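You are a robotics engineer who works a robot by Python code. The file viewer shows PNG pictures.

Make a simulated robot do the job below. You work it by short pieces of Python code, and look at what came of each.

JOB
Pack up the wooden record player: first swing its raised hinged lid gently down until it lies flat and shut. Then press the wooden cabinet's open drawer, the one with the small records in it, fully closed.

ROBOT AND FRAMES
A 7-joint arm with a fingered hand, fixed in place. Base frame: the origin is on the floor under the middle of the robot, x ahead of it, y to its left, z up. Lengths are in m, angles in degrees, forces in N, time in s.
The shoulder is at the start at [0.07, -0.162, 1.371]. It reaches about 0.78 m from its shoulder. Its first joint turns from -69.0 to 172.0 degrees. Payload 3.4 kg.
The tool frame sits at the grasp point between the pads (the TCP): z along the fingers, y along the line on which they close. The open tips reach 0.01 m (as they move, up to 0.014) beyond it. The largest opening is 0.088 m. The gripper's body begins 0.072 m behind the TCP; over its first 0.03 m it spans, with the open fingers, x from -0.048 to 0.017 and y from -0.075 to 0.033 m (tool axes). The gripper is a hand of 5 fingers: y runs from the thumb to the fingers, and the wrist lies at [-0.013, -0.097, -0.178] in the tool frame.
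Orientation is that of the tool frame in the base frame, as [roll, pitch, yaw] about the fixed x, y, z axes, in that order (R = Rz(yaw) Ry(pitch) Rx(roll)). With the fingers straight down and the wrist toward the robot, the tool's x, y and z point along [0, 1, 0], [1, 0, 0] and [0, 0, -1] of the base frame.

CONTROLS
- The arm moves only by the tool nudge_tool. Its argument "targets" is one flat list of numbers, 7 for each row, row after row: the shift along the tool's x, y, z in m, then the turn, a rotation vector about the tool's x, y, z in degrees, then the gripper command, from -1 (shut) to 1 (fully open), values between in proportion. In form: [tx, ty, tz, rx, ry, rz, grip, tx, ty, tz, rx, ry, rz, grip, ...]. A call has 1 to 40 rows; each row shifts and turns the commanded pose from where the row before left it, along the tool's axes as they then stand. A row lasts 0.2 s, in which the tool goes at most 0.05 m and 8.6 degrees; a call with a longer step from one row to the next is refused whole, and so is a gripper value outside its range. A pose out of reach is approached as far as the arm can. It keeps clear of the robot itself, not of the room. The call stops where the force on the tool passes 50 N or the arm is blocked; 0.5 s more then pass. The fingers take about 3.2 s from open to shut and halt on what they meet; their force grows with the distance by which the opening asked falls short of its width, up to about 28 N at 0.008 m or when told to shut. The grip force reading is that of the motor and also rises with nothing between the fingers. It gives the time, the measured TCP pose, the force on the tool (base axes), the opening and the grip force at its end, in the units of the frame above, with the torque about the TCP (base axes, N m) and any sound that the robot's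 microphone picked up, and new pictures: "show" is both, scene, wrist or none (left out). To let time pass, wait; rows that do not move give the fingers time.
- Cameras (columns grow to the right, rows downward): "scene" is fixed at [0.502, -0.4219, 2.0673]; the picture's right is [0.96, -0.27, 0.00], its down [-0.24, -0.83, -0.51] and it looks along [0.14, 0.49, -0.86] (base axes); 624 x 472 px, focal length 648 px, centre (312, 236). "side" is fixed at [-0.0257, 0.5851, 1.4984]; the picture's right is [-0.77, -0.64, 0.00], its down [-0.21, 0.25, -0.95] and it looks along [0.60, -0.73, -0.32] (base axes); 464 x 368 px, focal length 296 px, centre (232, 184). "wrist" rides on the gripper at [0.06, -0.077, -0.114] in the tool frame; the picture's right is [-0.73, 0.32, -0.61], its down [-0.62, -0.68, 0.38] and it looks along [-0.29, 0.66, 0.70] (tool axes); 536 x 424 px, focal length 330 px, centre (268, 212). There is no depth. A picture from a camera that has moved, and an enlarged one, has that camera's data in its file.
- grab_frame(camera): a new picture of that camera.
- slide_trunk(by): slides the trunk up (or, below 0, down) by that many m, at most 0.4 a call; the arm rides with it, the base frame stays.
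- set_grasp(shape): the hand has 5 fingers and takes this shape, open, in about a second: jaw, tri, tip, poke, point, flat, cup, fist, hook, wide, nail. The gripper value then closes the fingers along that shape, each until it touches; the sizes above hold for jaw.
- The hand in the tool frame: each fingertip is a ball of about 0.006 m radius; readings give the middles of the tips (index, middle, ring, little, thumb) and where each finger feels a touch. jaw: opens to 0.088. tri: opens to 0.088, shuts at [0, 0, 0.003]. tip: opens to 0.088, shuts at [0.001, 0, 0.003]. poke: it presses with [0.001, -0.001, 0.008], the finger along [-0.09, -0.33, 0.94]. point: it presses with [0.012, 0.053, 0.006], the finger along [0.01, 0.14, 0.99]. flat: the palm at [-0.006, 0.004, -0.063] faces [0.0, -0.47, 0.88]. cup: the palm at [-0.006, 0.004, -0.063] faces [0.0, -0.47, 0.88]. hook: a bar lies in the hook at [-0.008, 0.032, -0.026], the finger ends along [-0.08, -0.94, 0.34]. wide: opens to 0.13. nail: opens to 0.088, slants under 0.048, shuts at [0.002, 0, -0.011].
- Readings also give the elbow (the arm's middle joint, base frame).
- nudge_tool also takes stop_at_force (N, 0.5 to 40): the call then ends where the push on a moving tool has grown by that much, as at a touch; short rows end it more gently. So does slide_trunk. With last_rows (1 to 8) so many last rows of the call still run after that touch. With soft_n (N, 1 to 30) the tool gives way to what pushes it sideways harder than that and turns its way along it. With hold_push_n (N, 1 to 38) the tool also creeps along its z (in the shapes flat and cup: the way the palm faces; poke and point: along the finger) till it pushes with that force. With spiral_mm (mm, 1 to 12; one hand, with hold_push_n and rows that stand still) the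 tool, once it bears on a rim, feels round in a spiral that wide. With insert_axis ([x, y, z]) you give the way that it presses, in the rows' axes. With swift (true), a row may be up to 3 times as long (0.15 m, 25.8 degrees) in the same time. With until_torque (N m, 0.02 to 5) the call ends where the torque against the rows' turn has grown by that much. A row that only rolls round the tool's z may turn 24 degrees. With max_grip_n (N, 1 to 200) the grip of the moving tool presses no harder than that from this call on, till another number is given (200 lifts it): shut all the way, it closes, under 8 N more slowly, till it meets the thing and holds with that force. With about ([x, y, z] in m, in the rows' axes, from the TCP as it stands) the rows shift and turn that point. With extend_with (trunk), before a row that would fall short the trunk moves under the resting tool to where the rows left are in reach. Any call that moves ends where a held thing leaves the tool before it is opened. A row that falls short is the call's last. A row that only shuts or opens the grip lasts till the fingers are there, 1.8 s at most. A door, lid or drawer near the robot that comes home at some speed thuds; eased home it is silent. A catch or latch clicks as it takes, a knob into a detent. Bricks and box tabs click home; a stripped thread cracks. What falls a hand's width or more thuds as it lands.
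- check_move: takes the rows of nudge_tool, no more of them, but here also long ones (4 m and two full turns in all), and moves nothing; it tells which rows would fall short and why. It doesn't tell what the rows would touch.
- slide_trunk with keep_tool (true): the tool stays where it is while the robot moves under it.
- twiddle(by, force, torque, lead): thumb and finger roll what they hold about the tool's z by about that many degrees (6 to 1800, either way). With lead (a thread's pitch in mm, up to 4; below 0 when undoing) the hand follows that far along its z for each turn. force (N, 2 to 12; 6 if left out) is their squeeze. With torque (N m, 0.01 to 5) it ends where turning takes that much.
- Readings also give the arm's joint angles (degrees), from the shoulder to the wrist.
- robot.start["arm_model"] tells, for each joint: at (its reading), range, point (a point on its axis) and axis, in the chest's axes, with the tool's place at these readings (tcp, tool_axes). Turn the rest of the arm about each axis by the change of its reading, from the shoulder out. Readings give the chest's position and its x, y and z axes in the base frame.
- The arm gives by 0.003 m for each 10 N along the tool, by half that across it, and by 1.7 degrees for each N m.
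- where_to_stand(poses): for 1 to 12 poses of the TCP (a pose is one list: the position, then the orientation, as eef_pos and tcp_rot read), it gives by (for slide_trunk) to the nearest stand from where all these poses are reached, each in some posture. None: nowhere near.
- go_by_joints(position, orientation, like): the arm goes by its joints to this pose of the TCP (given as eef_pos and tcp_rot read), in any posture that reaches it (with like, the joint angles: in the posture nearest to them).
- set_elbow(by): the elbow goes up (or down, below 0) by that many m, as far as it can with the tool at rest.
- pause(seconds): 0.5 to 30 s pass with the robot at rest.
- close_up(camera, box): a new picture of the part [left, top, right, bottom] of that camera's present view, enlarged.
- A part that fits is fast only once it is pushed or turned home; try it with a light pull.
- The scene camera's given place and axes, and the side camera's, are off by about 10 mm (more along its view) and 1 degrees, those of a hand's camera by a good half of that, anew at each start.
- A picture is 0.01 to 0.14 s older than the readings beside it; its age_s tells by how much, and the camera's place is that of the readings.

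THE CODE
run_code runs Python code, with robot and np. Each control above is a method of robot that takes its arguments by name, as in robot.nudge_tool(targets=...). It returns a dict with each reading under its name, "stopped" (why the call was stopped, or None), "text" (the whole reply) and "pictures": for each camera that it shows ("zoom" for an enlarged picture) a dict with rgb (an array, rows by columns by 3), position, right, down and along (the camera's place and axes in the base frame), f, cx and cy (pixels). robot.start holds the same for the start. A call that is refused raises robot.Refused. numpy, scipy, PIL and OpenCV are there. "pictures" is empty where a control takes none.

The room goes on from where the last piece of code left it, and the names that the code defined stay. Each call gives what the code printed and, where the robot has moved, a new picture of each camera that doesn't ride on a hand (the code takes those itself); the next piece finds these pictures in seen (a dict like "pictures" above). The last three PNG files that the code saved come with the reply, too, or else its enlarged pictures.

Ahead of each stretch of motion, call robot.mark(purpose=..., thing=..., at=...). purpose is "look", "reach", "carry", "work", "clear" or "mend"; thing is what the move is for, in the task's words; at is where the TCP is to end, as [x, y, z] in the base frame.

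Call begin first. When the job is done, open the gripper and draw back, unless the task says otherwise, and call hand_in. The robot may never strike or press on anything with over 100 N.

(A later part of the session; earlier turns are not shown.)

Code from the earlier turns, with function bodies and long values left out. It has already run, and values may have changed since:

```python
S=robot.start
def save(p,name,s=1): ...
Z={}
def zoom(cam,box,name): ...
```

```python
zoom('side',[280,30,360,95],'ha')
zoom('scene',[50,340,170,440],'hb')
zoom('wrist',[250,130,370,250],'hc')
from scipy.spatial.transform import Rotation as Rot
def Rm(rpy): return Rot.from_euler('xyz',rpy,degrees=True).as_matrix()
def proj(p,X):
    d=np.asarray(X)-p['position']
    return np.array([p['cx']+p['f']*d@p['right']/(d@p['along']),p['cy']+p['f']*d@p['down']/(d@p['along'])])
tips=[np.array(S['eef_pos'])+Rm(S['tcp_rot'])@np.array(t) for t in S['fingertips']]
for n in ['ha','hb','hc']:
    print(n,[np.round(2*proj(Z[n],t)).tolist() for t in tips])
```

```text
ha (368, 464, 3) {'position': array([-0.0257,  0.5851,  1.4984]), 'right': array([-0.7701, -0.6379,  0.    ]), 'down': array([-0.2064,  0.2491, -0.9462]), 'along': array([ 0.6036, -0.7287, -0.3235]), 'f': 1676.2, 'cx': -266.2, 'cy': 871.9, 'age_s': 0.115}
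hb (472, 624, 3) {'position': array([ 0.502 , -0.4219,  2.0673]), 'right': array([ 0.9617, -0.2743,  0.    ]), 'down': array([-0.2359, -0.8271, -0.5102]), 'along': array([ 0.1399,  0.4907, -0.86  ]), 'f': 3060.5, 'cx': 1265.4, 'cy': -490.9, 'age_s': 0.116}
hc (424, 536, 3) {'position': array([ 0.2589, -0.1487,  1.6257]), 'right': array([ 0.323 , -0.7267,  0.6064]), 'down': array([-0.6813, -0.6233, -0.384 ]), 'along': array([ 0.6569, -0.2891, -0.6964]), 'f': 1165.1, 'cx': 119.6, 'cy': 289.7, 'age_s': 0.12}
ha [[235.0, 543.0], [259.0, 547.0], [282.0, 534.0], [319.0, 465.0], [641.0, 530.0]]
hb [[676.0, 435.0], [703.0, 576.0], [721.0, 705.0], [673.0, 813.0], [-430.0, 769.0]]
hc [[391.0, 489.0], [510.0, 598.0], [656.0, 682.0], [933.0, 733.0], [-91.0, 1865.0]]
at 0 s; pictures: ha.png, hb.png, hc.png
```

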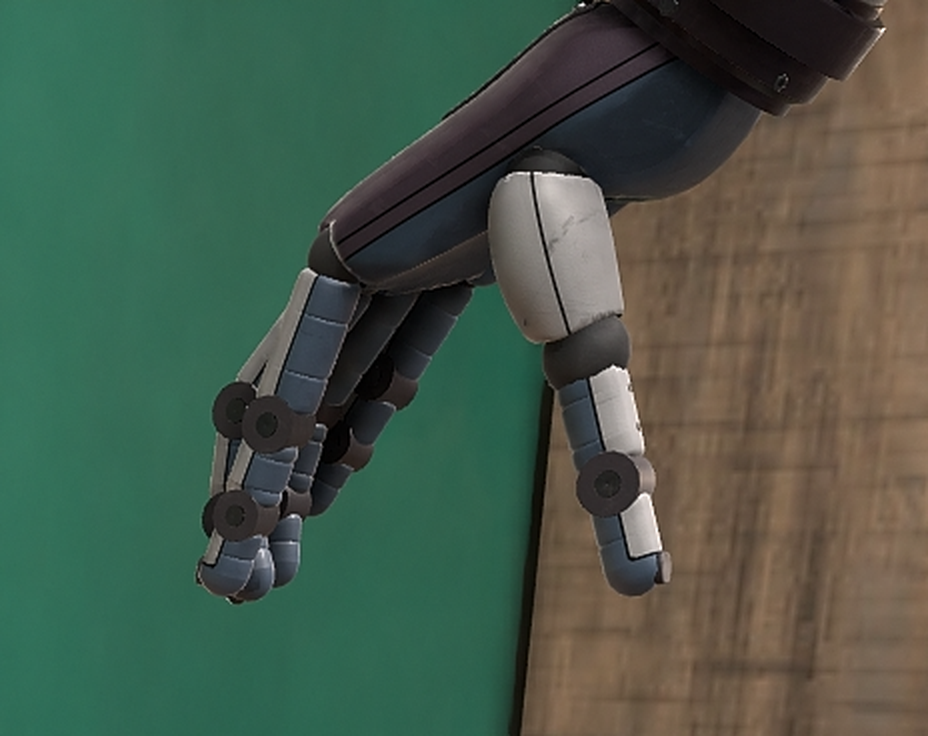

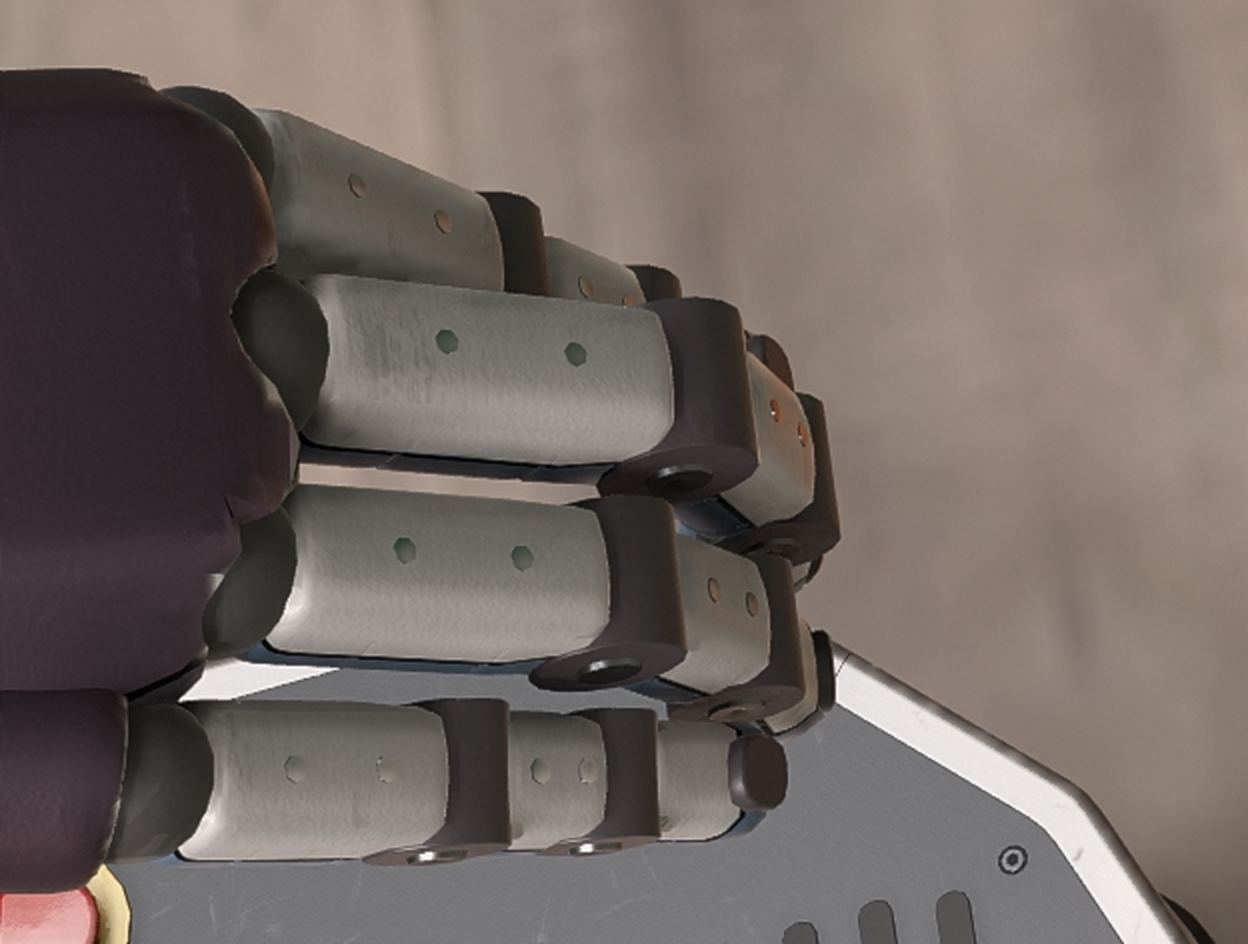

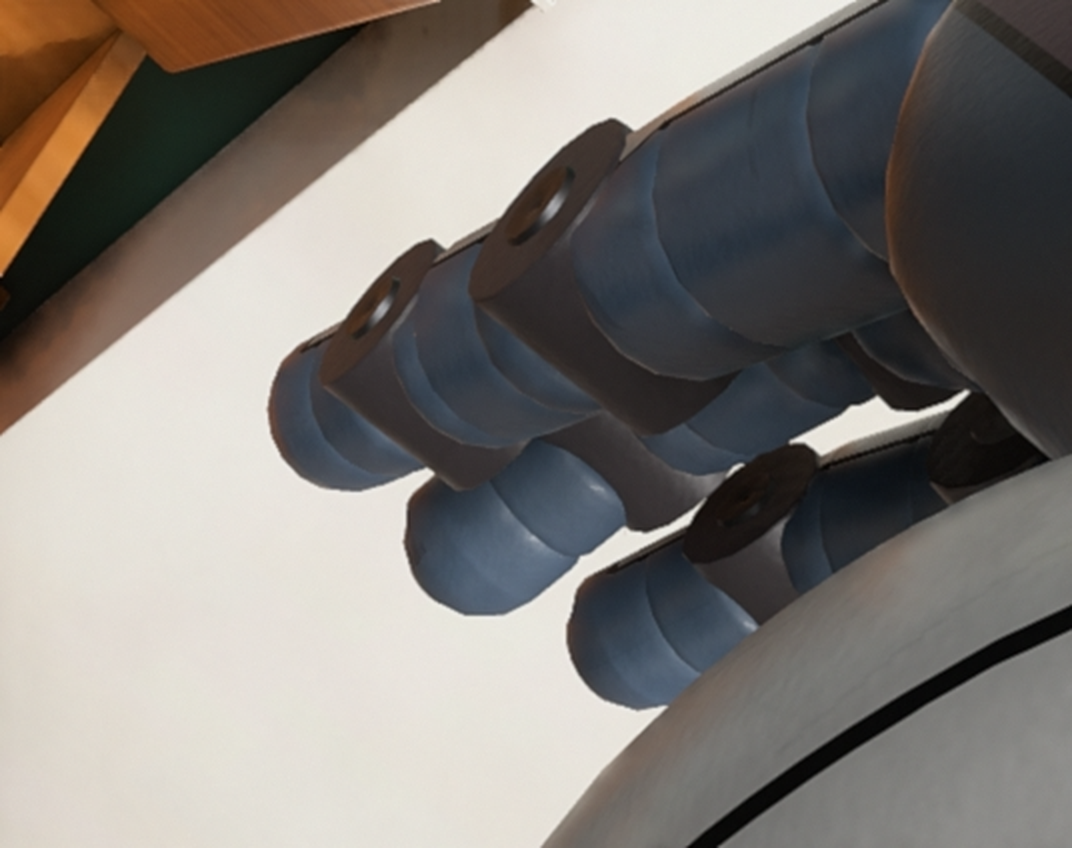

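```python
from scipy.optimize import least_squares
camof={'za':'side','zb':'side','ha':'side','zc':'scene','sa':'scene','sb':'scene','sc':'scene','hb':'scene','wa':'wrist','wb':'wrist','wc':'wrist','hc':'wrist'}
obs={
'spindle':[('za',450,566),('wa',602,606),('zc',746,551)],
'line_in':[('za',506,550),('zb',332,136),('wa',708,712),('sb',108,57)],
'line_out':[('za',551,530),('zb',381,115),('wa',798,784),('sb',168,210)],
'lidRFu':[('za',738,69),('wb',874,346),('sb',632,554)],
'lidRFt':[('za',730,57),('wb',904,312),('sb',706,520)],
'lidLFu':[('za',187,166),('sc',406,295)],
'lidLFt':[('za',177,146),('sc',497,233)],
'lidRBu':[('wb',582,426),('za',563,339)],
'wallRFo':[('za',840,440),('wc',722,228)],
'wallRFi':[('za',833,444),('wc',707,216)],
'wallLFo':[('zb',201,283),('sa',661,220)],
'wallLFi':[('zb',219,274),('sa',675,260)],
'wallLFb':[('zb',231,404),('sa',688,444)],
'wallRFb':[('zb',690,119),('wc',642,265)],
'baseRF':[('zb',694,217),('wc',601,320)],
'cabLF':[('zb',176,682),('sa',437,402)],
'cabRF':[('zb',776,217),('wc',609,428)],
'drRo':[('zb',861,292),('wc',478,558)],
'drRi':[('zb',845,285),('wc',495,537)],
'drRb':[('zb',852,453),('wc',408,593)],
'drknob':[('zb',675,597),('zc',356,801)],
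'knobR':[('zb',647,218),('wc',488,238)],
'knobL':[('zb',353,416),('sa',692,808)],
'dBL':[('zb',452,348),('wc',201,17)],
'dTR':[('zb',548,254),('wc',364,109)],
'dBR':[('zb',548,285),('wc',356,124)],
'lift':[('zb',535,53),('wb',196,692),('sb',172,668)],
'wallRBi':[('za',541,345),('wb',543,394)],
'bowl':[('zb',878,660),('wc',578,696)],
}
known=[(tips[0],'ha',226,570),(tips[1],'ha',250,576),(tips[4],'ha',630,570),(tips[0],'hc',352,408),(tips[1],'hc',484,535),(tips[2],'hc',644,632),(tips[3],'hb',715,778),(tips[2],'hb',765,668)]
cams=['side','scene','wrist']
def corr(p,c):
    R0=np.stack([p['right'],p['down'],p['along']],1)
    R=R0@Rot.from_rotvec(c[3:]).as_matrix()
    q=dict(p); q['position']=p['position']+R0@c[:3]; q['right'],q['down'],q['along']=R.T
    return q
def ray(p,u,v):
    d=p['along']+p['right']*(u-p['cx'])/p['f']+p['down']*(v-p['cy'])/p['f']
    return p['position'],d/np.linalg.norm(d)
def tri(rs):
    A=np.zeros((3,3));b=np.zeros(3)
    for o,d in rs:
        M=np.eye(3)-np.outer(d,d);A+=M;b+=M@o
    return np.linalg.solve(A,b)
def bundle():
    names=list(obs)
    X0=np.array([tri([ray(Z[n],u/2,v/2) for n,u,v in obs[k]]) for k in names])
    def res(x):
        C={c:x[6*i:6*i+6] for i,c in enumerate(cams)}
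        P=dict(zip(names,x[18:].reshape(-1,3)))
        Q={n:corr(Z[n],C[camof[n]]) for n in camof}
        r=[]
        for k in names:
            for n,u,v in obs[k]:
                s=max(1.0/Z[n]['f'],0.001)*(3 if k in('bowl','lidRBu','wallRBi') else 1)
                r+=list((proj(Q[n],P[k])-[u/2,v/2])/Z[n]['f']/s)
        for X,n,u,v in known:
            dist=np.linalg.norm(X-Z[n]['position'])
            r+=list((proj(Q[n],X)-[u/2,v/2])/Z[n]['f']*dist/0.0015)
        for c in cams:
            k=0.6 if c=='wrist' else 1
            r+=list(C[c][:3]/np.array([.007,.007,.012])/k)+list(C[c][3:]/np.radians(.7)/k)
        for a,b in [('lidRFu','lidLFu'),('lidRFt','lidLFt'),('wallRFo','wallLFo'),('wallRFi','wallLFi'),('cabLF','cabRF'),('wallLFb','wallRFb'),('line_in','line_out')]:
            r.append((P[a][2]-P[b][2])/0.001)
        return np.array(r)
    sol=least_squares(res,np.r_[np.zeros(18),X0.ravel()],loss='soft_l1',x_scale=0.01)
    C={c:sol.x[6*i:6*i+6] for i,c in enumerate(cams)}
    P=dict(zip(names,sol.x[18:].reshape(-1,3)))
    print('cost',sol.cost,len(sol.fun),np.abs(sol.fun).max())
    for c in cams: print(c,np.round(C[c][:3],4),np.round(np.degrees(C[c][3:]),2))
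    for k,x0 in zip(names,X0): print(k,np.round(P[k],4),np.round(x0,3))
    return C,P
C,P=bundle()
```

```text
cost 12.020641234099305 173 2.2866773000585567
side [-0.0003 -0.0035 -0.0065] [ 0.1   0.06 -0.03]
scene [-0.0055  0.001   0.0004] [-0.25  0.21  0.08]
wrist [0.0038 0.0044 0.0081] [-0.16 -0.34 -0.02]
spindle [0.8173 0.0323 0.9325] [0.818 0.037 0.933]
line_in [ 0.82   -0.0279  0.9197] [ 0.82  -0.024  0.92 ]
line_out [ 0.8199 -0.0783  0.9195] [ 0.821 -0.074  0.918]
lidRFu [ 0.7638 -0.2845  1.3254] [ 0.768 -0.282  1.324]
lidRFt [ 0.7753 -0.2847  1.3354] [ 0.779 -0.282  1.334]
lidLFu [0.761  0.2292 1.3253] [0.762 0.231 1.324]
lidLFt [0.7738 0.2278 1.3357] [0.775 0.23  1.334]
lidRBu [ 1.0388 -0.2848  0.9975] [ 1.044 -0.284  0.995]
wallRFo [ 0.6282 -0.2692  0.9987] [ 0.632 -0.267  0.995]
wallRFi [ 0.6286 -0.2586  0.9984] [ 0.632 -0.256  0.995]
wallLFo [0.6277 0.2129 0.9988] [0.627 0.216 0.999]
wallLFi [0.6279 0.2008 0.9985] [0.628 0.204 0.999]
wallLFb [0.6288 0.2016 0.9042] [0.628 0.205 0.905]
wallRFb [ 0.6298 -0.2584  0.9043] [ 0.632 -0.255  0.902]
baseRF [ 0.6338 -0.2717  0.7994] [ 0.637 -0.269  0.796]
cabLF [0.5731 0.2904 0.798 ] [0.573 0.294 0.8  ]
cabRF [ 0.5772 -0.3166  0.7983] [ 0.579 -0.313  0.798]
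drRo [ 0.4748 -0.2958  0.7806] [ 0.477 -0.293  0.777]
drRi [ 0.4905 -0.2973  0.7793] [ 0.493 -0.294  0.776]
drRb [ 0.4748 -0.2967  0.6134] [ 0.477 -0.294  0.61 ]
drknob [ 0.4477 -0.0136  0.698 ] [ 0.448 -0.009  0.699]
knobR [ 0.6112 -0.1799  0.8535] [ 0.613 -0.176  0.852]
knobL [0.6083 0.1238 0.8548] [0.609 0.128 0.855]
dBL [0.6278 0.0219 0.8383] [0.628 0.027 0.84 ]
dTR [ 0.6269 -0.079   0.8653] [ 0.628 -0.074  0.865]
dBR [ 0.6293 -0.0792  0.8365] [ 0.63  -0.075  0.836]
lift [ 0.7663 -0.2092  0.9443] [ 0.769 -0.205  0.942]
wallRBi [ 1.0396 -0.2568  0.9957] [ 1.045 -0.255  0.994]
bowl [ 0.5988 -0.6075  0.0176] [ 0.607 -0.612  0.004]
at 0 s; pictures: none, as the robot has not moved
```

```python
Q={n:corr(Z[n],C[camof[n]]) for n in camof}
sc0=corr(S['pictures']['scene'],C['scene']); sd0=corr(S['pictures']['side'],C['side']); w0=corr(S['pictures']['wrist'],C['wrist'])
print('low shelf corner',tri([ray(Q['sb'],560,340),ray(Q['wb'],429,188)]))
print('upper shelf corner',tri([ray(w0,787/2,130/2),ray(sd0,608/3,294/3)]))
H=np.array([1.039,0,0.999]); L=0.429; TH=0.016; A0=49.8
def toolR(a):
    a=np.radians(a); z=np.array([np.cos(a),0,-np.sin(a)]); y=np.array([np.sin(a),0,np.cos(a)])
    return np.stack([np.cross(y,z),y,z],1)
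def lidpt(a,r,n,y):
    R=toolR(a); return H-r*R[:,2]+n*R[:,1]+[0,y,0]
def rpy(R): return Rot.from_matrix(R).as_euler('xyz',degrees=True)
def pose(p,R): return [float(v) for v in np.r_[p,rpy(R)]]
for y in (-0.03,-0.1,-0.15):
  for e in (0,12):
    ps=[pose(lidpt(a,L-0.022,TH/2,y),toolR(e+(A0-e)*a/A0)) for a in (A0,35,20,10,0)]
    r=robot.where_to_stand(poses=ps); print(y,e,r['text'])
```

```text
low shelf corner [ 0.87713053 -0.31950351  1.24355934]
upper shelf corner [ 0.88272502 -0.3208308   1.44680453]
-0.03 0 by: None
-0.03 12 by: None
-0.1 0 by: -0.1
-0.1 12 by: -0.1
-0.15 0 by: -0.1
-0.15 12 by: -0.1
at 0 s; pictures: scene, side
```

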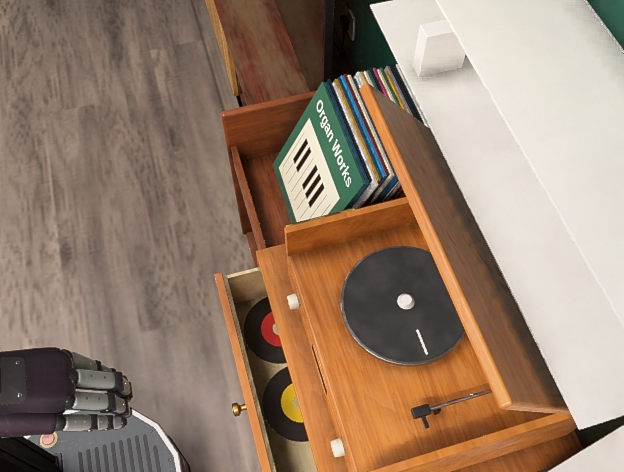

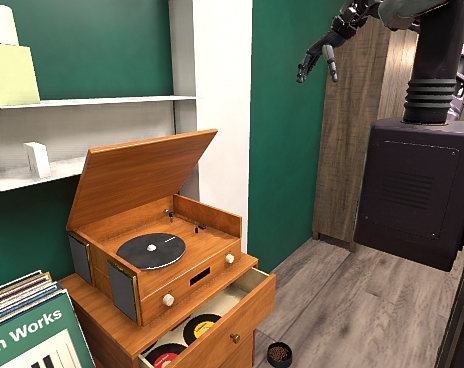

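```python
AM=S['arm_model']; q_at=np.array(AM['at']); RG=np.array(AM['range']); PT=np.array(AM['point']); AX=np.array(AM['axis']); AX/=np.linalg.norm(AX,axis=1)[:,None]
def fk(q,cz):
    R=np.eye(3); t=np.zeros(3); pts=[]
    for i in range(7):
        pts.append(R@PT[i]+t)
        Ri=Rot.from_rotvec(AX[i]*np.radians(q[i]-q_at[i])).as_matrix()
        t=t+R@(PT[i]-Ri@PT[i]); R=R@Ri
    c=np.array([-0.0007,-0.004,cz])
    return R@np.array(AM['tcp'])+t+c, R@np.array(AM['tool_axes']).T, np.array(pts)+c
def ik(p,R,cz,q0):
    def f(q):
        a,B,_=fk(q,cz)
        return np.r_[(a-p)*1000,Rot.from_matrix(B@R.T).as_rotvec(degrees=True)*3,(q-q0)*0.01]
    s=least_squares(f,np.clip(q0,RG[:,0]+.1,RG[:,1]-.1),bounds=(RG[:,0],RG[:,1]))
    return s.x,np.linalg.norm(s.fun[:6])
np.set_printoptions(suppress=True,precision=4,linewidth=160)
for cz in (1.27,1.22):
  for y in (-0.13,):
    for e in (0,10):
        q=np.array(S['joint angles']); print('cz',cz,'y',y,'e',e)
        p0=np.array(S['eef_pos'])+[0,0,cz-1.371]; p1=lidpt(A0,L+0.04,TH/2,y)
        for s in np.linspace(0,1,8):
            q,er=ik(p0+(p1-p0)*s,toolR(90+(A0-90)*s),cz,q)
        print(' pre',np.round(q),round(er,1))
        for a in (A0,40,30,20,10,0):
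            q,er=ik(lidpt(a,L-0.02,TH/2,y),toolR(e+(A0-e)*a/A0),cz,q)
            print(' ',a,np.round(q),round(er,1),fk(q,cz)[2][3])
        q,er=ik(lidpt(0,L+0.04,TH/2,y),toolR(e),cz,q);print(' back',np.round(q),round(er,1))
def row(p0,R0,p1,R1,g):
    return [float(v) for v in np.r_[R0.T@(p1-p0),Rot.from_matrix(R0.T@R1).as_rotvec(degrees=True),g]]
p=np.array(S['eef_pos']);R=Rm(S['tcp_rot']);rows=[]
for p1,R1 in [(lidpt(A0,L+0.04,TH/2,-0.13),toolR(A0))]+[(lidpt(a,L-0.02,TH/2,-0.13),toolR(8+(A0-8)*a/A0)) for a in (A0,40,30,20,10,0)]:
    p1=p1+[0,0,0.11]
    rows+=row(p,R,p1,R1,1);p,R=p1,R1
print(robot.check_move(targets=rows)['text'])
```

```text
cz 1.27 y -0.13 e 0
 pre [ -66.  147.   79.   74. -136.   41. -114.] 21.5
  49.8 [ -66.  147.   68.   72. -144.   30.  -99.] 46.0 [ 0.3238 -0.3091  1.3719]
  40 [ -66.  147.   61.   84. -164.   43.  -77.] 12.3 [ 0.3243 -0.3104  1.3686]
  30 [ -66.  147.   57.   96. -164.   56.  -71.] 50.4 [ 0.3245 -0.3113  1.3669]
  20 [ -66.  147.   51.  105. -164.   66.  -64.] 95.2 [ 0.3246 -0.3126  1.3646]
  10 [ -66.  147.   45.  110. -164.   69.  -57.] 144.5 [ 0.3245 -0.3142  1.3621]
  0 [ -66.  147.   40.  112. -164.   67.  -52.] 199.6 [ 0.3243 -0.3159  1.36  ]
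 back [ -66.  147.   39.  122. -164.   80.  -47.] 195.0
cz 1.27 y -0.13 e 10
 pre [ -66.  147.   79.   74. -136.   41. -114.] 21.5
  49.8 [ -66.  147.   68.   72. -144.   30.  -99.] 46.0 [ 0.3238 -0.3091  1.3719]
  40 [ -66.  147.   60.   84. -164.   42.  -76.] 9.6 [ 0.3243 -0.3105  1.3685]
  30 [ -66.  147.   56.   96. -164.   55.  -71.] 39.3 [ 0.3245 -0.3114  1.3667]
  20 [ -66.  147.   51.  104. -164.   63.  -65.] 78.7 [ 0.3246 -0.3127  1.3643]
  10 [ -66.  147.   45.  109. -164.   65.  -58.] 123.2 [ 0.3245 -0.3144  1.3619]
  0 [ -66.  147.   39.  110. -164.   63.  -54.] 174.0 [ 0.3242 -0.3162  1.3597]
 back [ -66.  147.   39.  121. -164.   76.  -50.] 169.2
cz 1.22 y -0.13 e 0
 pre [ -66.  147.   87.   71. -132.   43. -123.] 31.1
  49.8 [ -66.  147.   76.   69. -138.   32. -111.] 49.3 [ 0.3229 -0.3081  1.3255]
  40 [ -66.  147.   68.   82. -160.   43.  -85.] 3.7 [ 0.3238 -0.3091  1.3219]
  30 [ -61.  147.   56.   96. -164.   56.  -71.] 37.4 [ 0.3156 -0.3114  1.3376]
  20 [ -63.  147.   53.  105. -164.   68.  -66.] 81.0 [ 0.3194 -0.3121  1.3284]
  10 [ -66.  147.   50.  110. -164.   74.  -60.] 127.0 [ 0.3246 -0.3128  1.3142]
  0 [ -66.  147.   44.  112. -164.   73.  -54.] 178.4 [ 0.3245 -0.3146  1.3116]
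 back [ -66.  147.   44.  121. -164.   81.  -52.] 175.3
cz 1.22 y -0.13 e 10
 pre [ -66.  147.   87.   71. -132.   43. -123.] 31.1
  49.8 [ -66.  147.   76.   69. -138.   32. -111.] 49.3 [ 0.3229 -0.3081  1.3255]
  40 [ -66.  147.   69.   81. -156.   43.  -89.] 4.5 [ 0.3237 -0.3089  1.3224]
  30 [ -61.  147.   55.   96. -164.   54.  -71.] 26.4 [ 0.315  -0.3116  1.3386]
  20 [ -63.  147.   53.  105. -164.   66.  -66.] 64.6 [ 0.3194 -0.3122  1.328 ]
  10 [ -66.  147.   50.  109. -164.   71.  -61.] 105.3 [ 0.3246 -0.313   1.3139]
  0 [ -66.  147.   43.  111. -164.   68.  -56.] 152.0 [ 0.3245 -0.3148  1.3114]
 back [ -66.  147.   43.  122. -164.   81.  -52.] 148.3
would fall short: row 1, 2, 3, 4, 5, 6, 7 (row 1: joint 1, 2 at its end (1 is at the shoulder); short by 0.047 m and 4.0 degrees; another posture of the arm reaches the last pose; with extend_with the robot looks for a place from which the rows are in reach)
fingertips at the last pose, as now bent (base frame): [[0.638, -0.122, 1.165], [0.639, -0.136, 1.166], [0.636, -0.15, 1.166], [0.62, -0.163, 1.166], [0.623, -0.127, 1.067]]
at 0 s; pictures: scene, side
```

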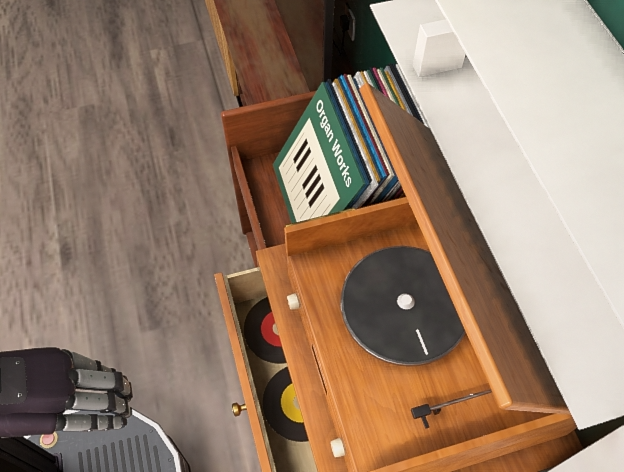

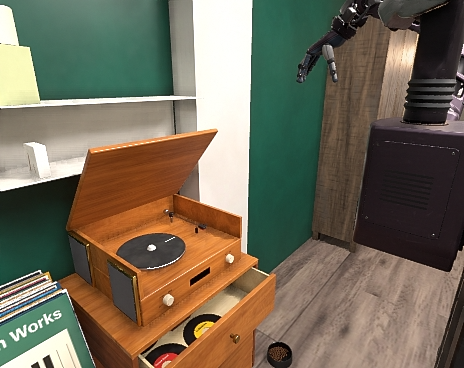

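```python
rng=np.random.default_rng(0)
def margin(q): return np.minimum(q-RG[:,0],RG[:,1]-q)
def ikc(p,R,cz,q0,w=0.02):
    mid=RG.mean(1); hw=(RG[:,1]-RG[:,0])/2
    def f(q):
        a,B,_=fk(q,cz)
        return np.r_[(a-p)*1000,Rot.from_matrix(B@R.T).as_rotvec(degrees=True)*3,(q-q0)*w,((q-mid)/hw)**4]
    s=least_squares(f,np.clip(q0,RG[:,0]+.1,RG[:,1]-.1),bounds=(RG[:,0],RG[:,1]),max_nfev=80)
    return s.x,np.linalg.norm(s.fun[:6])
cz=1.25;y=-0.14
for i in range(14):
    q,er=ikc(lidpt(A0,L+0.04,TH/2,y),toolR(A0),cz,rng.uniform(RG[:,0],RG[:,1]),0.002)
    if er<1: print(np.round(q),fk(q,cz)[2][3])
```

```text
[111.  27. -90.  62.  49. -47.  52.] [ 0.3383 -0.2788  1.3536]
[130. -22. 134.  62. -70. -26. -67.] [ 0.3065 -0.0641  1.4245]
[130. -23. 133.  62. -69. -27. -67.] [ 0.3068 -0.0633  1.4237]
[ 117.   27. -103.   62. -125.   42. -123.] [ 0.3299 -0.2764  1.3755]
[ 117.   27. -104.   62. -125.   42. -123.] [ 0.3292 -0.276   1.3774]
[ 99.  25. -65.  62.  38. -56.  40.] [ 0.3548 -0.2697  1.31  ]
[105.  27. -77.  62.  44. -52.  46.] [ 0.3468 -0.2766  1.3315]
[107.  27. -82.  62.  46. -50.  48.] [ 0.3437 -0.278   1.3396]
[130. -22. 135.  62. 110.  26. 112.] [ 0.3061 -0.065   1.4255]
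at 0 s; pictures: none, as the robot has not moved
```

```python
for cz in (1.25,1.2):
  for y in (-0.14,):
    for e in (0,10):
        q=np.array([90,22,-50,62,-150,62,-145.]); print('cz',cz,'y',y,'e',e)
        q,er=ikc(lidpt(A0,L+0.04,TH/2,y),toolR(A0),cz,q)
        print(' pre',np.round(q),round(er,1))
        for a in (A0,40,30,20,10,0):
            q,er=ikc(lidpt(a,L-0.02,TH/2,y),toolR(e+(A0-e)*a/A0),cz,q)
            print(' ',a,np.round(q),round(er,1),fk(q,cz)[2][3])
        q,er=ikc(lidpt(0,L+0.04,TH/2,y),toolR(e),cz,q);print(' back',np.round(q),round(er,1),fk(q,cz)[2][3])
# body box corners seen in side picture
for uv in [(1115,368),(1060,722),(1352,812)]:
    o,d=ray(sd0,uv[0]/3,uv[1]/3)
    print(uv,[np.round(o+d*(yy-o[1])/d[1],3) for yy in (0.1,0.0)])
```

```text
cz 1.25 y -0.14 e 0
 pre [  98.   24.  -62.   62. -144.   57. -142.] 0.0
  49.8 [  98.   21.  -72.   50. -140.   44. -139.] 0.0 [ 0.3638 -0.2474  1.3016]
  40 [ 109.   35. -109.   82. -164.   45.  -86.] 2.2 [ 0.3281 -0.3159  1.3283]
  30 [ 126.   19. -147.   96. -164.   62.  -45.] 39.5 [ 0.325  -0.2471  1.4052]
  20 [ 118.   14. -147.  100. -164.   81.  -39.] 69.2 [ 0.3495 -0.2236  1.3699]
  10 [ 110.   13. -147.   96. -164.   81.  -37.] 107.5 [ 0.3646 -0.2149  1.3312]
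  0 [  96.    8. -147.   81. -164.   81.  -33.] 144.0 [ 0.3786 -0.1888  1.2605]
 back [ 106.   14. -147.  102. -164.   81.  -36.] 163.8 [ 0.3678 -0.225   1.3094]
cz 1.25 y -0.14 e 10
 pre [  98.   24.  -62.   62. -144.   57. -142.] 0.0
  49.8 [  98.   21.  -72.   50. -140.   44. -139.] 0.0 [ 0.3638 -0.2474  1.3016]
  40 [  88.   35.  -73.   82. -164.   50. -114.] 0.0 [ 0.3394 -0.3164  1.249 ]
  30 [  45.   15.  -10.   96. -164.   46. -172.] 29.3 [ 0.3028 -0.2381  1.0599]
  20 [  30.   16.   -9.  101. -164.   28. -172.] 35.8 [ 0.2425 -0.2453  1.0061]
  10 [  20.   16.  -10.   94. -164.    2. -172.] 41.2 [ 0.1958 -0.2456  0.9791]
  0 [  18.   14.  -14.   74. -164.  -28. -172.] 43.4 [ 0.1895 -0.2325  0.9727]
 back [   6.   16.  -10.   90. -164.  -24. -172.] 47.7 [ 0.1276 -0.242   0.9559]
cz 1.2 y -0.14 e 0
 pre [ 105.   20.  -61.   52. -139.   57. -148.] 0.0
  49.8 [ 104.   16.  -71.   39. -133.   44. -148.] 0.0 [ 0.3624 -0.2227  1.284 ]
  40 [  92.   33.  -72.   80. -160.   51. -118.] 0.0 [ 0.3416 -0.3109  1.2213]
  30 [  50.   15.  -10.   96. -164.   47. -172.] 29.1 [ 0.3179 -0.2379  1.03  ]
  20 [  33.   16.   -8.  102. -164.   27. -172.] 36.4 [ 0.2567 -0.2461  0.9672]
  10 [  22.   16.  -10.   95. -164.   -2. -172.] 42.8 [ 0.2077 -0.2463  0.9352]
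  0 [  21.   14.  -14.   73. -164.  -36. -172.] 45.4 [ 0.2031 -0.2307  0.9285]
 back [   8.   15.  -10.   91. -164.  -30. -172.] 49.8 [ 0.1414 -0.2408  0.9086]
cz 1.2 y -0.14 e 10
 pre [ 105.   20.  -61.   52. -139.   57. -148.] 0.0
  49.8 [ 104.   16.  -71.   39. -133.   44. -148.] 0.0 [ 0.3624 -0.2227  1.284 ]
  40 [  94.   33.  -73.   79. -157.   51. -120.] 0.0 [ 0.3416 -0.3096  1.2289]
  30 [ 132.   22. -147.   96. -164.   52.  -49.] 21.7 [ 0.3018 -0.2647  1.3792]
  20 [ 126.   18. -147.  105. -164.   75.  -42.] 50.1 [ 0.3267 -0.2427  1.3547]
  10 [ 118.   15. -147.  104. -164.   81.  -39.] 79.2 [ 0.3483 -0.2297  1.3192]
  0 [ 108.   12. -147.   96. -164.   81.  -36.] 112.9 [ 0.3677 -0.214   1.2696]
 back [ 115.   18. -147.  113. -164.   81.  -39.] 128.4 [ 0.3503 -0.245   1.3042]
(1115, 368) [array([0.099, 0.1  , 1.447]), array([0.125, 0.   , 1.436])]
(1060, 722) [array([0.1  , 0.1  , 1.243]), array([0.126, 0.   , 1.19 ])]
(1352, 812) [array([-0.04 ,  0.1  ,  1.244]), array([-0.042,  0.   ,  1.191])]
at 0 s; pictures: none, as the robot has not moved
```

```python
for cz in (1.25,1.2):
  for y in (-0.14,):
    for e in (0,10):
        q=np.array([95,24,-58,62,35,-58,36.]); print('cz',cz,'y',y,'e',e)
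        q,er=ikc(lidpt(A0,L+0.04,TH/2,y),toolR(A0),cz,q)
        print(' pre',np.round(q),round(er,1))
        for a in (A0,40,30,20,10,0):
            q,er=ikc(lidpt(a,L-0.02,TH/2,y),toolR(e+(A0-e)*a/A0),cz,q)
            print(' ',a,np.round(q),round(er,1),fk(q,cz)[2][3])
        q,er=ikc(lidpt(0,L+0.04,TH/2,y),toolR(e),cz,q);print(' back',np.round(q),round(er,1),fk(q,cz)[2][3])
# joint-space line from start to the pre-grasp
for cz in (1.22,):
    q1,_=ikc(lidpt(A0,L+0.07,TH/2,-0.14),toolR(A0),cz,np.array([95,24,-58,62,35,-58,36.]))
    for s in np.linspace(0,1,11):
        q=np.array(S['joint angles'])*(1-s)+q1*s
        a,B,pts=fk(q,cz); print(round(s,1),a,pts[3],pts[5])
```

```text
cz 1.25 y -0.14 e 0
 pre [ 97.  24. -60.  62.  35. -57.  37.] 0.0
  49.8 [ 94.  19. -61.  50.  34. -47.  35.] 0.0 [ 0.3679 -0.2409  1.2857]
  40 [ 77.  31. -56.  83.  11. -52.  54.] 0.0 [ 0.3431 -0.3022  1.2041]
  30 [ 59.  35. -50.  98. -14. -50.  67.] 0.0 [ 0.3062 -0.3232  1.1292]
  20 [ 42.  35. -47. 100. -46. -44.  86.] 0.0 [ 0.2625 -0.3219  1.0664]
  10 [ 36.  34. -55.  90. -80. -51. 118.] 0.0 [ 0.2415 -0.3155  1.0418]
  0 [  35.   25.  -62.   65. -104.  -66.  144.] 0.0 [ 0.246  -0.273   1.0199]
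 back [  23.   30.  -55.   82. -107.  -65.  136.] 0.0 [ 0.1948 -0.2999  1.0015]
cz 1.25 y -0.14 e 10
 pre [ 97.  24. -60.  62.  35. -57.  37.] 0.0
  49.8 [ 94.  19. -61.  50.  34. -47.  35.] 0.0 [ 0.3679 -0.2409  1.2857]
  40 [ 79.  31. -57.  82.  14. -53.  53.] 0.0 [ 0.3442 -0.3022  1.2116]
  30 [ 62.  36. -53.  98.  -7. -53.  65.] 0.0 [ 0.3105 -0.3274  1.1443]
  20 [ 46.  37. -50. 103. -33. -48.  79.] 0.0 [ 0.2698 -0.3307  1.0827]
  10 [ 36.  35. -53.  96. -65. -47. 104.] 0.0 [ 0.2387 -0.3231  1.0452]
  0 [ 34.  30. -61.  78. -91. -57. 131.] 0.0 [ 0.2361 -0.2983  1.0261]
 back [ 23.  35. -57.  93. -92. -59. 124.] 0.0 [ 0.19   -0.3221  1.0127]
cz 1.2 y -0.14 e 0
 pre [104.  19. -58.  52.  40. -58.  30.] 0.0
  49.8 [101.  15. -60.  39.  39. -47.  27.] 0.0 [ 0.3665 -0.2174  1.2723]
  40 [ 83.  30. -55.  80.  17. -54.  49.] 0.0 [ 0.3498 -0.2954  1.1843]
  30 [ 66.  35. -50.  98.  -6. -53.  62.] 0.0 [ 0.3185 -0.3238  1.108 ]
  20 [ 48.  36. -46. 104. -35. -47.  77.] 0.0 [ 0.2769 -0.3268  1.0376]
  10 [ 38.  35. -51.  98. -71. -48. 107.] 0.0 [ 0.2461 -0.323   1.0014]
  0 [ 36.  30. -59.  78. -98. -61. 135.] 0.0 [ 0.2445 -0.2968  0.9817]
 back [ 25.  35. -54.  93. -99. -61. 127.] 0.0 [ 0.1974 -0.3201  0.9652]
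cz 1.2 y -0.14 e 10
 pre [104.  19. -58.  52.  40. -58.  30.] 0.0
  49.8 [101.  15. -60.  39.  39. -47.  27.] 0.0 [ 0.3665 -0.2174  1.2723]
  40 [ 85.  30. -56.  79.  20. -55.  49.] 0.0 [ 0.3503 -0.295   1.1921]
  30 [ 69.  36. -53.  98.   0. -56.  61.] 0.0 [ 0.3216 -0.3273  1.1242]
  20 [ 53.  38. -50. 106. -23. -52.  73.] 0.0 [ 0.2846 -0.3364  1.0589]
  10 [ 39.  37. -50. 103. -53. -47.  93.] 0.0 [ 0.2477 -0.3304  1.0091]
  0 [ 35.  34. -57.  88. -83. -53. 121.] 0.0 [ 0.2364 -0.3149  0.9872]
 back [ 25.  38. -54. 103. -83. -56. 114.] 0.0 [ 0.1935 -0.3368  0.975 ]
0.0 [ 0.3364 -0.2068  1.3635] [ 0.0479 -0.3727  1.448 ] [ 0.2395 -0.219   1.5413]
0.1 [ 0.3526 -0.2101  1.4216] [ 0.0308 -0.4149  1.3974] [ 0.2249 -0.3122  1.5417]
0.2 [ 0.3634 -0.2517  1.4974] [ 0.0323 -0.4464  1.3411] [ 0.2211 -0.395   1.5164]
0.3 [ 0.3746 -0.3334  1.5554] [ 0.0529 -0.4658  1.2864] [ 0.2366 -0.4579  1.4741]
0.4 [ 0.4032 -0.4306  1.5702] [ 0.0906 -0.472   1.2402] [ 0.274  -0.4937  1.4271]
0.5 [ 0.4621 -0.5045  1.5416] [ 0.1409 -0.4648  1.2084] [ 0.3296 -0.4985  1.388 ]
0.6 [ 0.5469 -0.5234  1.49  ] [ 0.1976 -0.4446  1.1945] [ 0.3944 -0.4721  1.3664]
0.7 [ 0.6359 -0.4773  1.4401] [ 0.2533 -0.4123  1.1999] [ 0.4566 -0.4177  1.3662]
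0.8 [ 0.7033 -0.3799  1.4064] [ 0.3012 -0.3696  1.2229] [ 0.5052 -0.3412  1.386 ]
0.9 [ 0.7327 -0.2583  1.3901] [ 0.3353 -0.3184  1.2595] [ 0.5321 -0.2502  1.4196]
1.0 [ 0.723  -0.14    1.3853] [ 0.3518 -0.2613  1.3039] [ 0.5342 -0.1526  1.4586]
at 0 s; pictures: none, as the robot has not moved
```

```python
YG=-0.14
pre=lidpt(A0,L+0.12,TH/2,YG)
q1,er=ikc(pre,toolR(A0),1.24,np.array([95,24,-58,62,35,-58,36.])); print(q1,er)
robot.mark(purpose='reach',thing="record player's raised lid",at=[float(v) for v in lidpt(A0,L-0.02,TH/2,YG)])
r=robot.slide_trunk(by=-0.13); print(r['text'])
try:
    r=robot.go_by_joints(position=[float(v) for v in pre],orientation=[float(v) for v in rpy(toolR(A0))],like=[float(v) for v in q1]); print(r['text'])
    w1=robot.grab_frame(camera='wrist')['pictures']['wrist']; save(w1,'w1.png',2)
except robot.Refused as e: print('refused',e)
```

```text
[106.5508  27.1732 -62.0271  69.0239  42.3183 -66.9415  38.3948] 0.006553726102421607
time: 2.2
eef_pos: [0.3362, -0.2069, 1.3851]
tcp_rot: [179.8, 0.0, 90.0]
contact_force: [-0.1, 0.2, -0.2]
torque: [0.0, -0.01, -0.05]
grip_width: 0.0875
finger_force: 0.0
shape: jaw
fingertips: [[0.0045, 0.0487, 0.0026], [-0.0092, 0.0493, 0.0033], [-0.0226, 0.05, 0.0002], [-0.0365, 0.0483, -0.0163], [0.0002, -0.0505, 0.0003]]
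joint angles: [11.4, 134.2, 35.4, 112.3, -52.9, 77.3, -138.6]
elbow: [0.048, -0.3717, 1.47]
trunk travel left (down, up): [-0.727, 0.213]
chest position: [0.0, -0.0017, 1.2414]
chest axes: [[1.0, 0.0, 0.0003], [0.0, 1.0, 0.0017], [-0.0003, -0.0017, 1.0]]
refused it found no way there; nothing moved
at 2 s; pictures: scene, side
```

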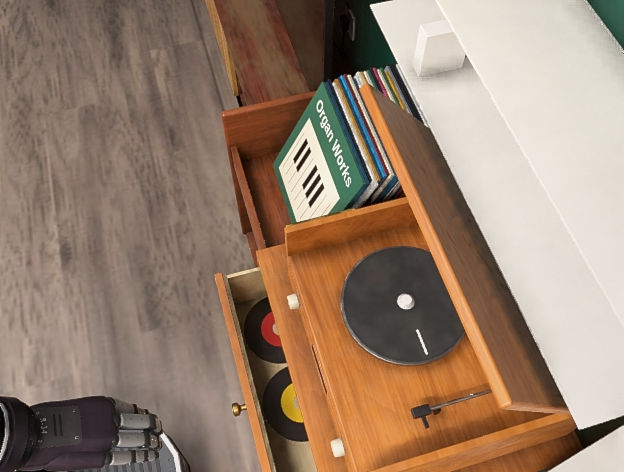

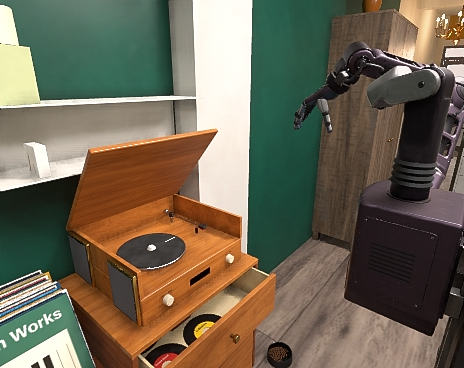

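```python
from scipy.optimize import minimize
qs=np.array(r['joint angles']); cz=1.2414
def leg(qa,qb,n=9):
    F=[fk(qa+(qb-qa)*s,cz) for s in np.linspace(0,1,n)]
    X=np.array([f[0] for f in F])
    ln=np.linalg.norm(np.diff(X,axis=0),axis=1).sum()
    rot=sum(np.arccos(np.clip((np.trace(F[i][1].T@F[i+1][1])-1)/2,-1,1)) for i in range(n-1))
    d=X[-1]-X[0]; t=np.clip((X-X[0])@d/(d@d),0,1); dev=np.linalg.norm(X-X[0]-t[:,None]*d,axis=1).max()
    sink=min(X[0,2],X[-1,2])-X[:,2].min()
    return ln,rot,dev,sink,X
def cost(qm):
    a=leg(qs,qm);b=leg(qm,q1)
    c=a[0]+b[0]+0.12*(a[1]+b[1])+0.0005*(np.abs(qm-qs).max()+np.abs(q1-qm).max())
    for l in (a,b): c+=20*max(0,l[2]-0.15)+20*max(0,l[3]-0.025)+20*max(0,l[4][:,0].max()-0.70)
    return c
import time;t0=time.time()
s=minimize(lambda x:cost(x*50),(qs+q1)/100,method='SLSQP',bounds=[((a+8)/50,(b-8)/50) for a,b in RG],options={'maxiter':60})
qm=s.x*50;print(time.time()-t0,s.fun,np.round(qm))
print('direct',leg(qs,q1)[:4])
for a,b in((qs,qm),(qm,q1)):
    l=leg(a,b);print(l[:4]);print(l[4])
pm,Rmid,pts=fk(qm,cz);print(pm,rpy(Rmid),pts[3],pts[5])
```

```text
0.41503167152404785 1.2598856663012596 [ 35.  44. -10. 130. -34.   1. -38.]
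direct (np.float64(0.9774248215583876), np.float64(6.314309110133349), np.float64(0.3462283778196148), np.float64(0.0))
(np.float64(0.14008189787628933), np.float64(3.699713688626676), np.float64(0.015843341359178423), np.float64(0.007705670643039175))
[[ 0.3358 -0.2063  1.3852]
 [ 0.351  -0.2028  1.3775]
 [ 0.3652 -0.1961  1.379 ]
 [ 0.3782 -0.1903  1.3877]
 [ 0.3906 -0.1875  1.3995]
 [ 0.4034 -0.1869  1.4104]
 [ 0.4173 -0.1849  1.4173]
 [ 0.4322 -0.1769  1.4194]
 [ 0.446  -0.1581  1.4183]]
(np.float64(0.27993146244903944), np.float64(2.5617415765943554), np.float64(0.0258030506292812), np.float64(0.007496918045122092))
[[ 0.446  -0.1581  1.4183]
 [ 0.5075 -0.1715  1.4274]
 [ 0.5653 -0.1741  1.4286]
 [ 0.6155 -0.1682  1.4247]
 [ 0.6552 -0.1575  1.4186]
 [ 0.6826 -0.1465  1.4131]
 [ 0.6974 -0.1388  1.4108]
 [ 0.6999 -0.1365  1.4142]
 [ 0.6908 -0.14    1.4249]]
[ 0.446  -0.1581  1.4183] [ -2.1478  20.2283 -12.1484] [ 0.2223 -0.3735  1.0723] [ 0.3539 -0.2441  1.2593]
at 2 s; pictures: none, as the robot has not moved
```

```python
def toolRy(a,psi): return toolR(a)@Rot.from_rotvec([0,np.radians(psi),0]).as_matrix()
for y in (-0.2,-0.1,0.0):
  for psi in (-20,0,20,40):
    for e in (0,15):
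      out=[]
      for a in (A0,40,30,20,10,0):
        best=-99
        for q0 in ([95,24,-58,62,-145,58,-144.],[40,20,-20,90,-155,10,-160],[110,35,-110,80,-160,45,-86],[-40,130,60,80,-150,45,-90],[20,20,-10,80,-160,-30,-160]):
            q,er=ikc(lidpt(a,L-0.02,TH/2,y),toolRy(e+(A0-e)*a/A0,psi),cz,np.array(q0,float),0.003)
            if er<1: best=max(best,margin(q).min())
        out.append(round(best))
      print(y,psi,e,out)
```

```text
-0.2 -20 0 [31, 2, -99, -99, -99, -99]
-0.2 -20 15 [31, 6, -99, -99, -99, -99]
-0.2 0 0 [35, 2, -99, -99, -99, -99]
-0.2 0 15 [35, 8, -99, -99, -99, -99]
-0.2 20 0 [-99, 30, 14, 12, 6, 2]
-0.2 20 15 [-99, 37, 17, 12, 11, 5]
-0.2 40 0 [-99, 29, 41, 29, 23, 1]
-0.2 40 15 [-99, 25, 42, 34, 27, 24]
-0.1 -20 0 [28, 11, 1, -99, -99, -99]
-0.1 -20 15 [28, 14, 5, -99, -99, -99]
-0.1 0 0 [39, 1, -99, -99, -99, -99]
-0.1 0 15 [39, 6, -99, -99, -99, -99]
-0.1 20 0 [26, 12, 0, 1, 0, -99]
-0.1 20 15 [26, 16, 1, 0, 1, 0]
-0.1 40 0 [11, 44, 29, 21, 14, 13]
-0.1 40 15 [11, 46, 31, 25, 18, 14]
0.0 -20 0 [-99, 15, 1, -99, -99, -99]
0.0 -20 15 [-99, 16, 5, -99, -99, -99]
0.0 0 0 [22, 7, -99, -99, -99, -99]
0.0 0 15 [22, 12, 0, -99, -99, -99]
0.0 20 0 [31, -99, -99, -99, -99, -99]
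0.0 20 15 [31, 4, -99, -99, -99, -99]
0.0 40 0 [-99, 26, 15, 14, 7, 4]
0.0 40 15 [-99, 29, 15, 13, 11, 7]
at 2 s; pictures: none, as the robot has not moved
```

```python
for y,psi,e,dep in ((-0.1,35,10,0.022),(-0.08,40,10,0.022),(-0.06,45,5,0.022)):
    print(y,psi,e)
    Rg=toolRy(A0,psi); g=lidpt(A0,L-dep,TH/2,y)
    for back in (0.25,0.14):
        q,er=ikc(g-back*Rg[:,2],Rg,cz,np.array([95,34,-58,62,-125,58,-144.]),0.005)
        print(' pre',back,np.round(q),round(er,1),g-back*Rg[:,2],np.round(leg(qs,q)[:4],3))
    for a in (A0,45,40,35,30,25,20,15,10,5,0):
        q,er=ikc(lidpt(a,L-dep,TH/2,y),toolRy(e+(A0-e)*a/A0,psi),cz,q,0.005)
        print(' ',a,np.round(q),round(er,1),fk(q,cz)[2][3])
    Re=toolRy(e,psi)
    q,er=ikc(lidpt(0,L+0.04,TH/2,y-0.04),Re,cz,q,0.005);print(' back',np.round(q),round(er,1),fk(q,cz)[2][3])
```

```text
-0.1 35 10
 pre 0.25 [ 108.   42.  -54.   54.  -86.   56. -171.] 0.0 [ 0.6502 -0.2434  1.4714] [0.618 1.48  0.223 0.   ]
 pre 0.14 [  99.   36.  -56.   55.  -91.   44. -168.] 0.0 [ 0.7084 -0.1803  1.4026] [0.687 1.533 0.241 0.038]
  49.8 [  94.   21.  -64.   40.  -90.   28. -172.] 7.3 [ 0.3657 -0.2497  1.2753]
  45 [  93.   30.  -75.   56.  -91.   18. -162.] 0.0 [ 0.3497 -0.2951  1.2617]
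  40 [  88.   37.  -77.   70. -123.   12. -130.] 0.0 [ 0.3329 -0.3272  1.2411]
  35 [  72.   38.  -56.   80. -137.   16. -132.] 0.0 [ 0.3201 -0.3336  1.175 ]
  30 [  58.   36.  -43.   86. -142.   16. -140.] 0.0 [ 0.3023 -0.3285  1.1203]
  25 [  48.   34.  -36.   90. -145.   12. -147.] 0.0 [ 0.2815 -0.3221  1.0803]
  20 [  40.   33.  -33.   91. -146.    4. -152.] 0.0 [ 0.2611 -0.3179  1.053 ]
  15 [  35.   32.  -34.   89. -146.   -5. -156.] 0.0 [ 0.2447 -0.3154  1.0357]
  10 [  33.   32.  -37.   84. -146.  -17. -159.] 0.0 [ 0.2352 -0.3128  1.0263]
  5 [  33.   31.  -43.   76. -145.  -30. -162.] 0.0 [ 0.235  -0.3076  1.0226]
  0 [  35.   29.  -51.   64. -142.  -44. -164.] 0.0 [ 0.2456 -0.2957  1.0233]
 back [  21.   38.  -41.   81. -145.  -42. -164.] 0.0 [ 0.1815 -0.34    1.0127]
-0.08 40 10
 pre 0.25 [ 102.   39.  -42.   53.  -90.   58. -172.] 3.4 [ 0.6588 -0.2407  1.4613] [0.632 1.46  0.229 0.   ]
 pre 0.14 [  95.   33.  -48.   52.  -90.   45. -172.] 1.0 [ 0.7132 -0.17    1.3969] [0.702 1.532 0.246 0.037]
  49.8 [  92.   19.  -60.   40.  -90.   28. -172.] 11.4 [ 0.3687 -0.242   1.2666]
  45 [  86.   26.  -60.   53.  -90.   23. -172.] 0.2 [ 0.3586 -0.2759  1.2364]
  40 [  92.   35.  -86.   68. -114.    4. -131.] 0.0 [ 0.3375 -0.3191  1.2551]
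  35 [  74.   37.  -62.   77. -132.   10. -132.] 0.0 [ 0.3256 -0.3287  1.184 ]
  30 [  61.   36.  -49.   84. -138.   10. -139.] 0.0 [ 0.3087 -0.327   1.1311]
  25 [  51.   35.  -42.   87. -140.    6. -145.] 0.0 [ 0.2896 -0.3235  1.0929]
  20 [  44.   34.  -40.   88. -142.   -1. -150.] 0.0 [ 0.2714 -0.3211  1.0668]
  15 [  40.   34.  -41.   85. -142.  -11. -154.] 0.0 [ 0.2575 -0.3191  1.0503]
  10 [  38.   33.  -45.   81. -142.  -22. -157.] 0.0 [ 0.2505 -0.3157  1.0411]
  5 [  38.   32.  -52.   73. -141.  -35. -160.] 0.0 [ 0.2523 -0.3081  1.0371]
  0 [  41.   29.  -61.   60. -138.  -49. -161.] 0.0 [ 0.2635 -0.2916  1.0364]
 back [  27.   39.  -50.   78. -142.  -46. -162.] 0.0 [ 0.2001 -0.3413  1.0238]
-0.06 45 5
 pre 0.25 [  97.   38.  -36.   52.  -90.   57. -172.] 9.2 [ 0.6683 -0.2368  1.45  ] [0.637 1.462 0.231 0.   ]
 pre 0.14 [  92.   31.  -44.   52.  -90.   44. -172.] 6.3 [ 0.7185 -0.159   1.3906] [0.71  1.536 0.248 0.038]
  49.8 [  90.   17.  -56.   41.  -90.   27. -172.] 16.0 [ 0.3714 -0.2331  1.2581]
  45 [  84.   24.  -56.   54.  -90.   22. -172.] 5.9 [ 0.3621 -0.2655  1.2263]
  40 [  78.   30.  -59.   65.  -90.   14. -172.] 0.6 [ 0.3476 -0.2942  1.1996]
  35 [  77.   36.  -69.   74. -122.    2. -137.] 0.0 [ 0.3318 -0.3214  1.1921]
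  30 [  64.   35.  -56.   80. -132.    1. -139.] 0.0 [ 0.3159 -0.323   1.1415]
  25 [  56.   35.  -51.   83. -135.   -4. -145.] 0.0 [ 0.299  -0.3222  1.1062]
  20 [  50.   35.  -50.   83. -137.  -12. -149.] 0.0 [ 0.2843 -0.3209  1.0827]
  15 [  46.   34.  -52.   80. -138.  -22. -153.] 0.0 [ 0.2747 -0.3181  1.068 ]
  10 [  45.   33.  -58.   74. -138.  -34. -156.] 0.0 [ 0.2723 -0.3114  1.0595]
  5 [  46.   30.  -65.   64. -137.  -47. -158.] 0.0 [ 0.2777 -0.297   1.0545]
  0 [  47.   24.  -71.   48. -137.  -62. -157.] 0.0 [ 0.2889 -0.2665  1.0481]
 back [  34.   37.  -60.   71. -141.  -57. -161.] 0.0 [ 0.2277 -0.3299  1.0333]
at 2 s; pictures: none, as the robot has not moved
```

```python
YG=-0.10; PS0=25
Rg=toolRy(A0,PS0); g=lidpt(A0,L-0.022,TH/2,YG); pre=g-0.09*Rg[:,2]
q1,er=ikc(pre,Rg,cz,np.array([95,34,-58,62,-115,48,-154.]),0.005); print(pre,np.round(q1),er)
print(ikc(g,Rg,cz,q1,0.005))
def cost(qm):
    a=leg(qs,qm);b=leg(qm,q1)
    c=a[0]+b[0]+0.2*(a[1]+b[1])
    for l in (a,b): c+=20*max(0,l[2]-0.15)+20*max(0,l[3]-0.025)
    return c
for j2max in (75,60,50):
    bd=[((a+12)/50,(b-12)/50) for a,b in RG]; bd[1]=(0,j2max/50)
    s=minimize(lambda x:cost(x*50),(0.3*qs+0.7*q1)/50,method='SLSQP',bounds=bd,options={'maxiter':100})
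    qm=s.x*50;print(j2max,s.fun,np.round(qm))
    for a,b in((qs,qm),(qm,q1)):
        l=leg(a,b);print(np.round(l[:4],3))
    print(leg(qs,qm)[4][::2])
    pm,Rmid,pts=fk(qm,cz);print(pm,rpy(Rmid),pts[3],pts[5])
print(rpy(Rg))
```

```text
[ 0.7298 -0.138   1.3773] [ 108.   33.  -81.   59. -100.   34. -149.] 0.009929289283860483
(array([ 101.4801,   21.1432,  -83.4753,   41.0953,  -91.9433,   24.4737, -159.8083]), np.float64(0.028324383367617556))
75 0.8118786060011165 [  50.   75.    1.  124.  -95.   69. -140.]
[0.199 0.763 0.069 0.001]
[0.332 0.642 0.027 0.   ]
[[ 0.3358 -0.2063  1.3852]
 [ 0.3472 -0.2675  1.3782]
 [ 0.3684 -0.2994  1.3581]
 [ 0.4005 -0.2957  1.3398]
 [ 0.4354 -0.2562  1.3368]]
[ 0.4354 -0.2562  1.3368] [143.6572 -17.9049 106.8982] [ 0.1486 -0.4617  1.2129] [ 0.271  -0.3462  1.4146]
60 0.8458126050068628 [  61.   60.  -11.  112. -105.   69. -144.]
[0.323 0.898 0.116 0.007]
[0.26  0.418 0.034 0.   ]
[[ 0.3358 -0.2063  1.3852]
 [ 0.3562 -0.2931  1.3839]
 [ 0.3944 -0.3363  1.3558]
 [ 0.4532 -0.3195  1.3312]
 [ 0.5124 -0.2413  1.3362]]
[ 0.5124 -0.2413  1.3362] [140.9829 -23.2926 109.2235] [ 0.2222 -0.428   1.1888] [ 0.3495 -0.3426  1.4021]
50 0.8875068680914653 [  62.   50.  -10.  104. -110.   69. -152.]
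[0.392 0.958 0.139 0.01 ]
[0.231 0.368 0.045 0.   ]
[[ 0.3358 -0.2063  1.3852]
 [ 0.3621 -0.305   1.3883]
 [ 0.4106 -0.3551  1.3553]
 [ 0.4847 -0.3316  1.3257]
 [ 0.5561 -0.2323  1.3341]]
[ 0.5561 -0.2323  1.3341] [137.8429 -21.8274 111.8185] [ 0.2614 -0.3966  1.1714] [ 0.3921 -0.3373  1.3914]
[137.0027 -18.832  106.7508]
at 2 s; pictures: none, as the robot has not moved
```

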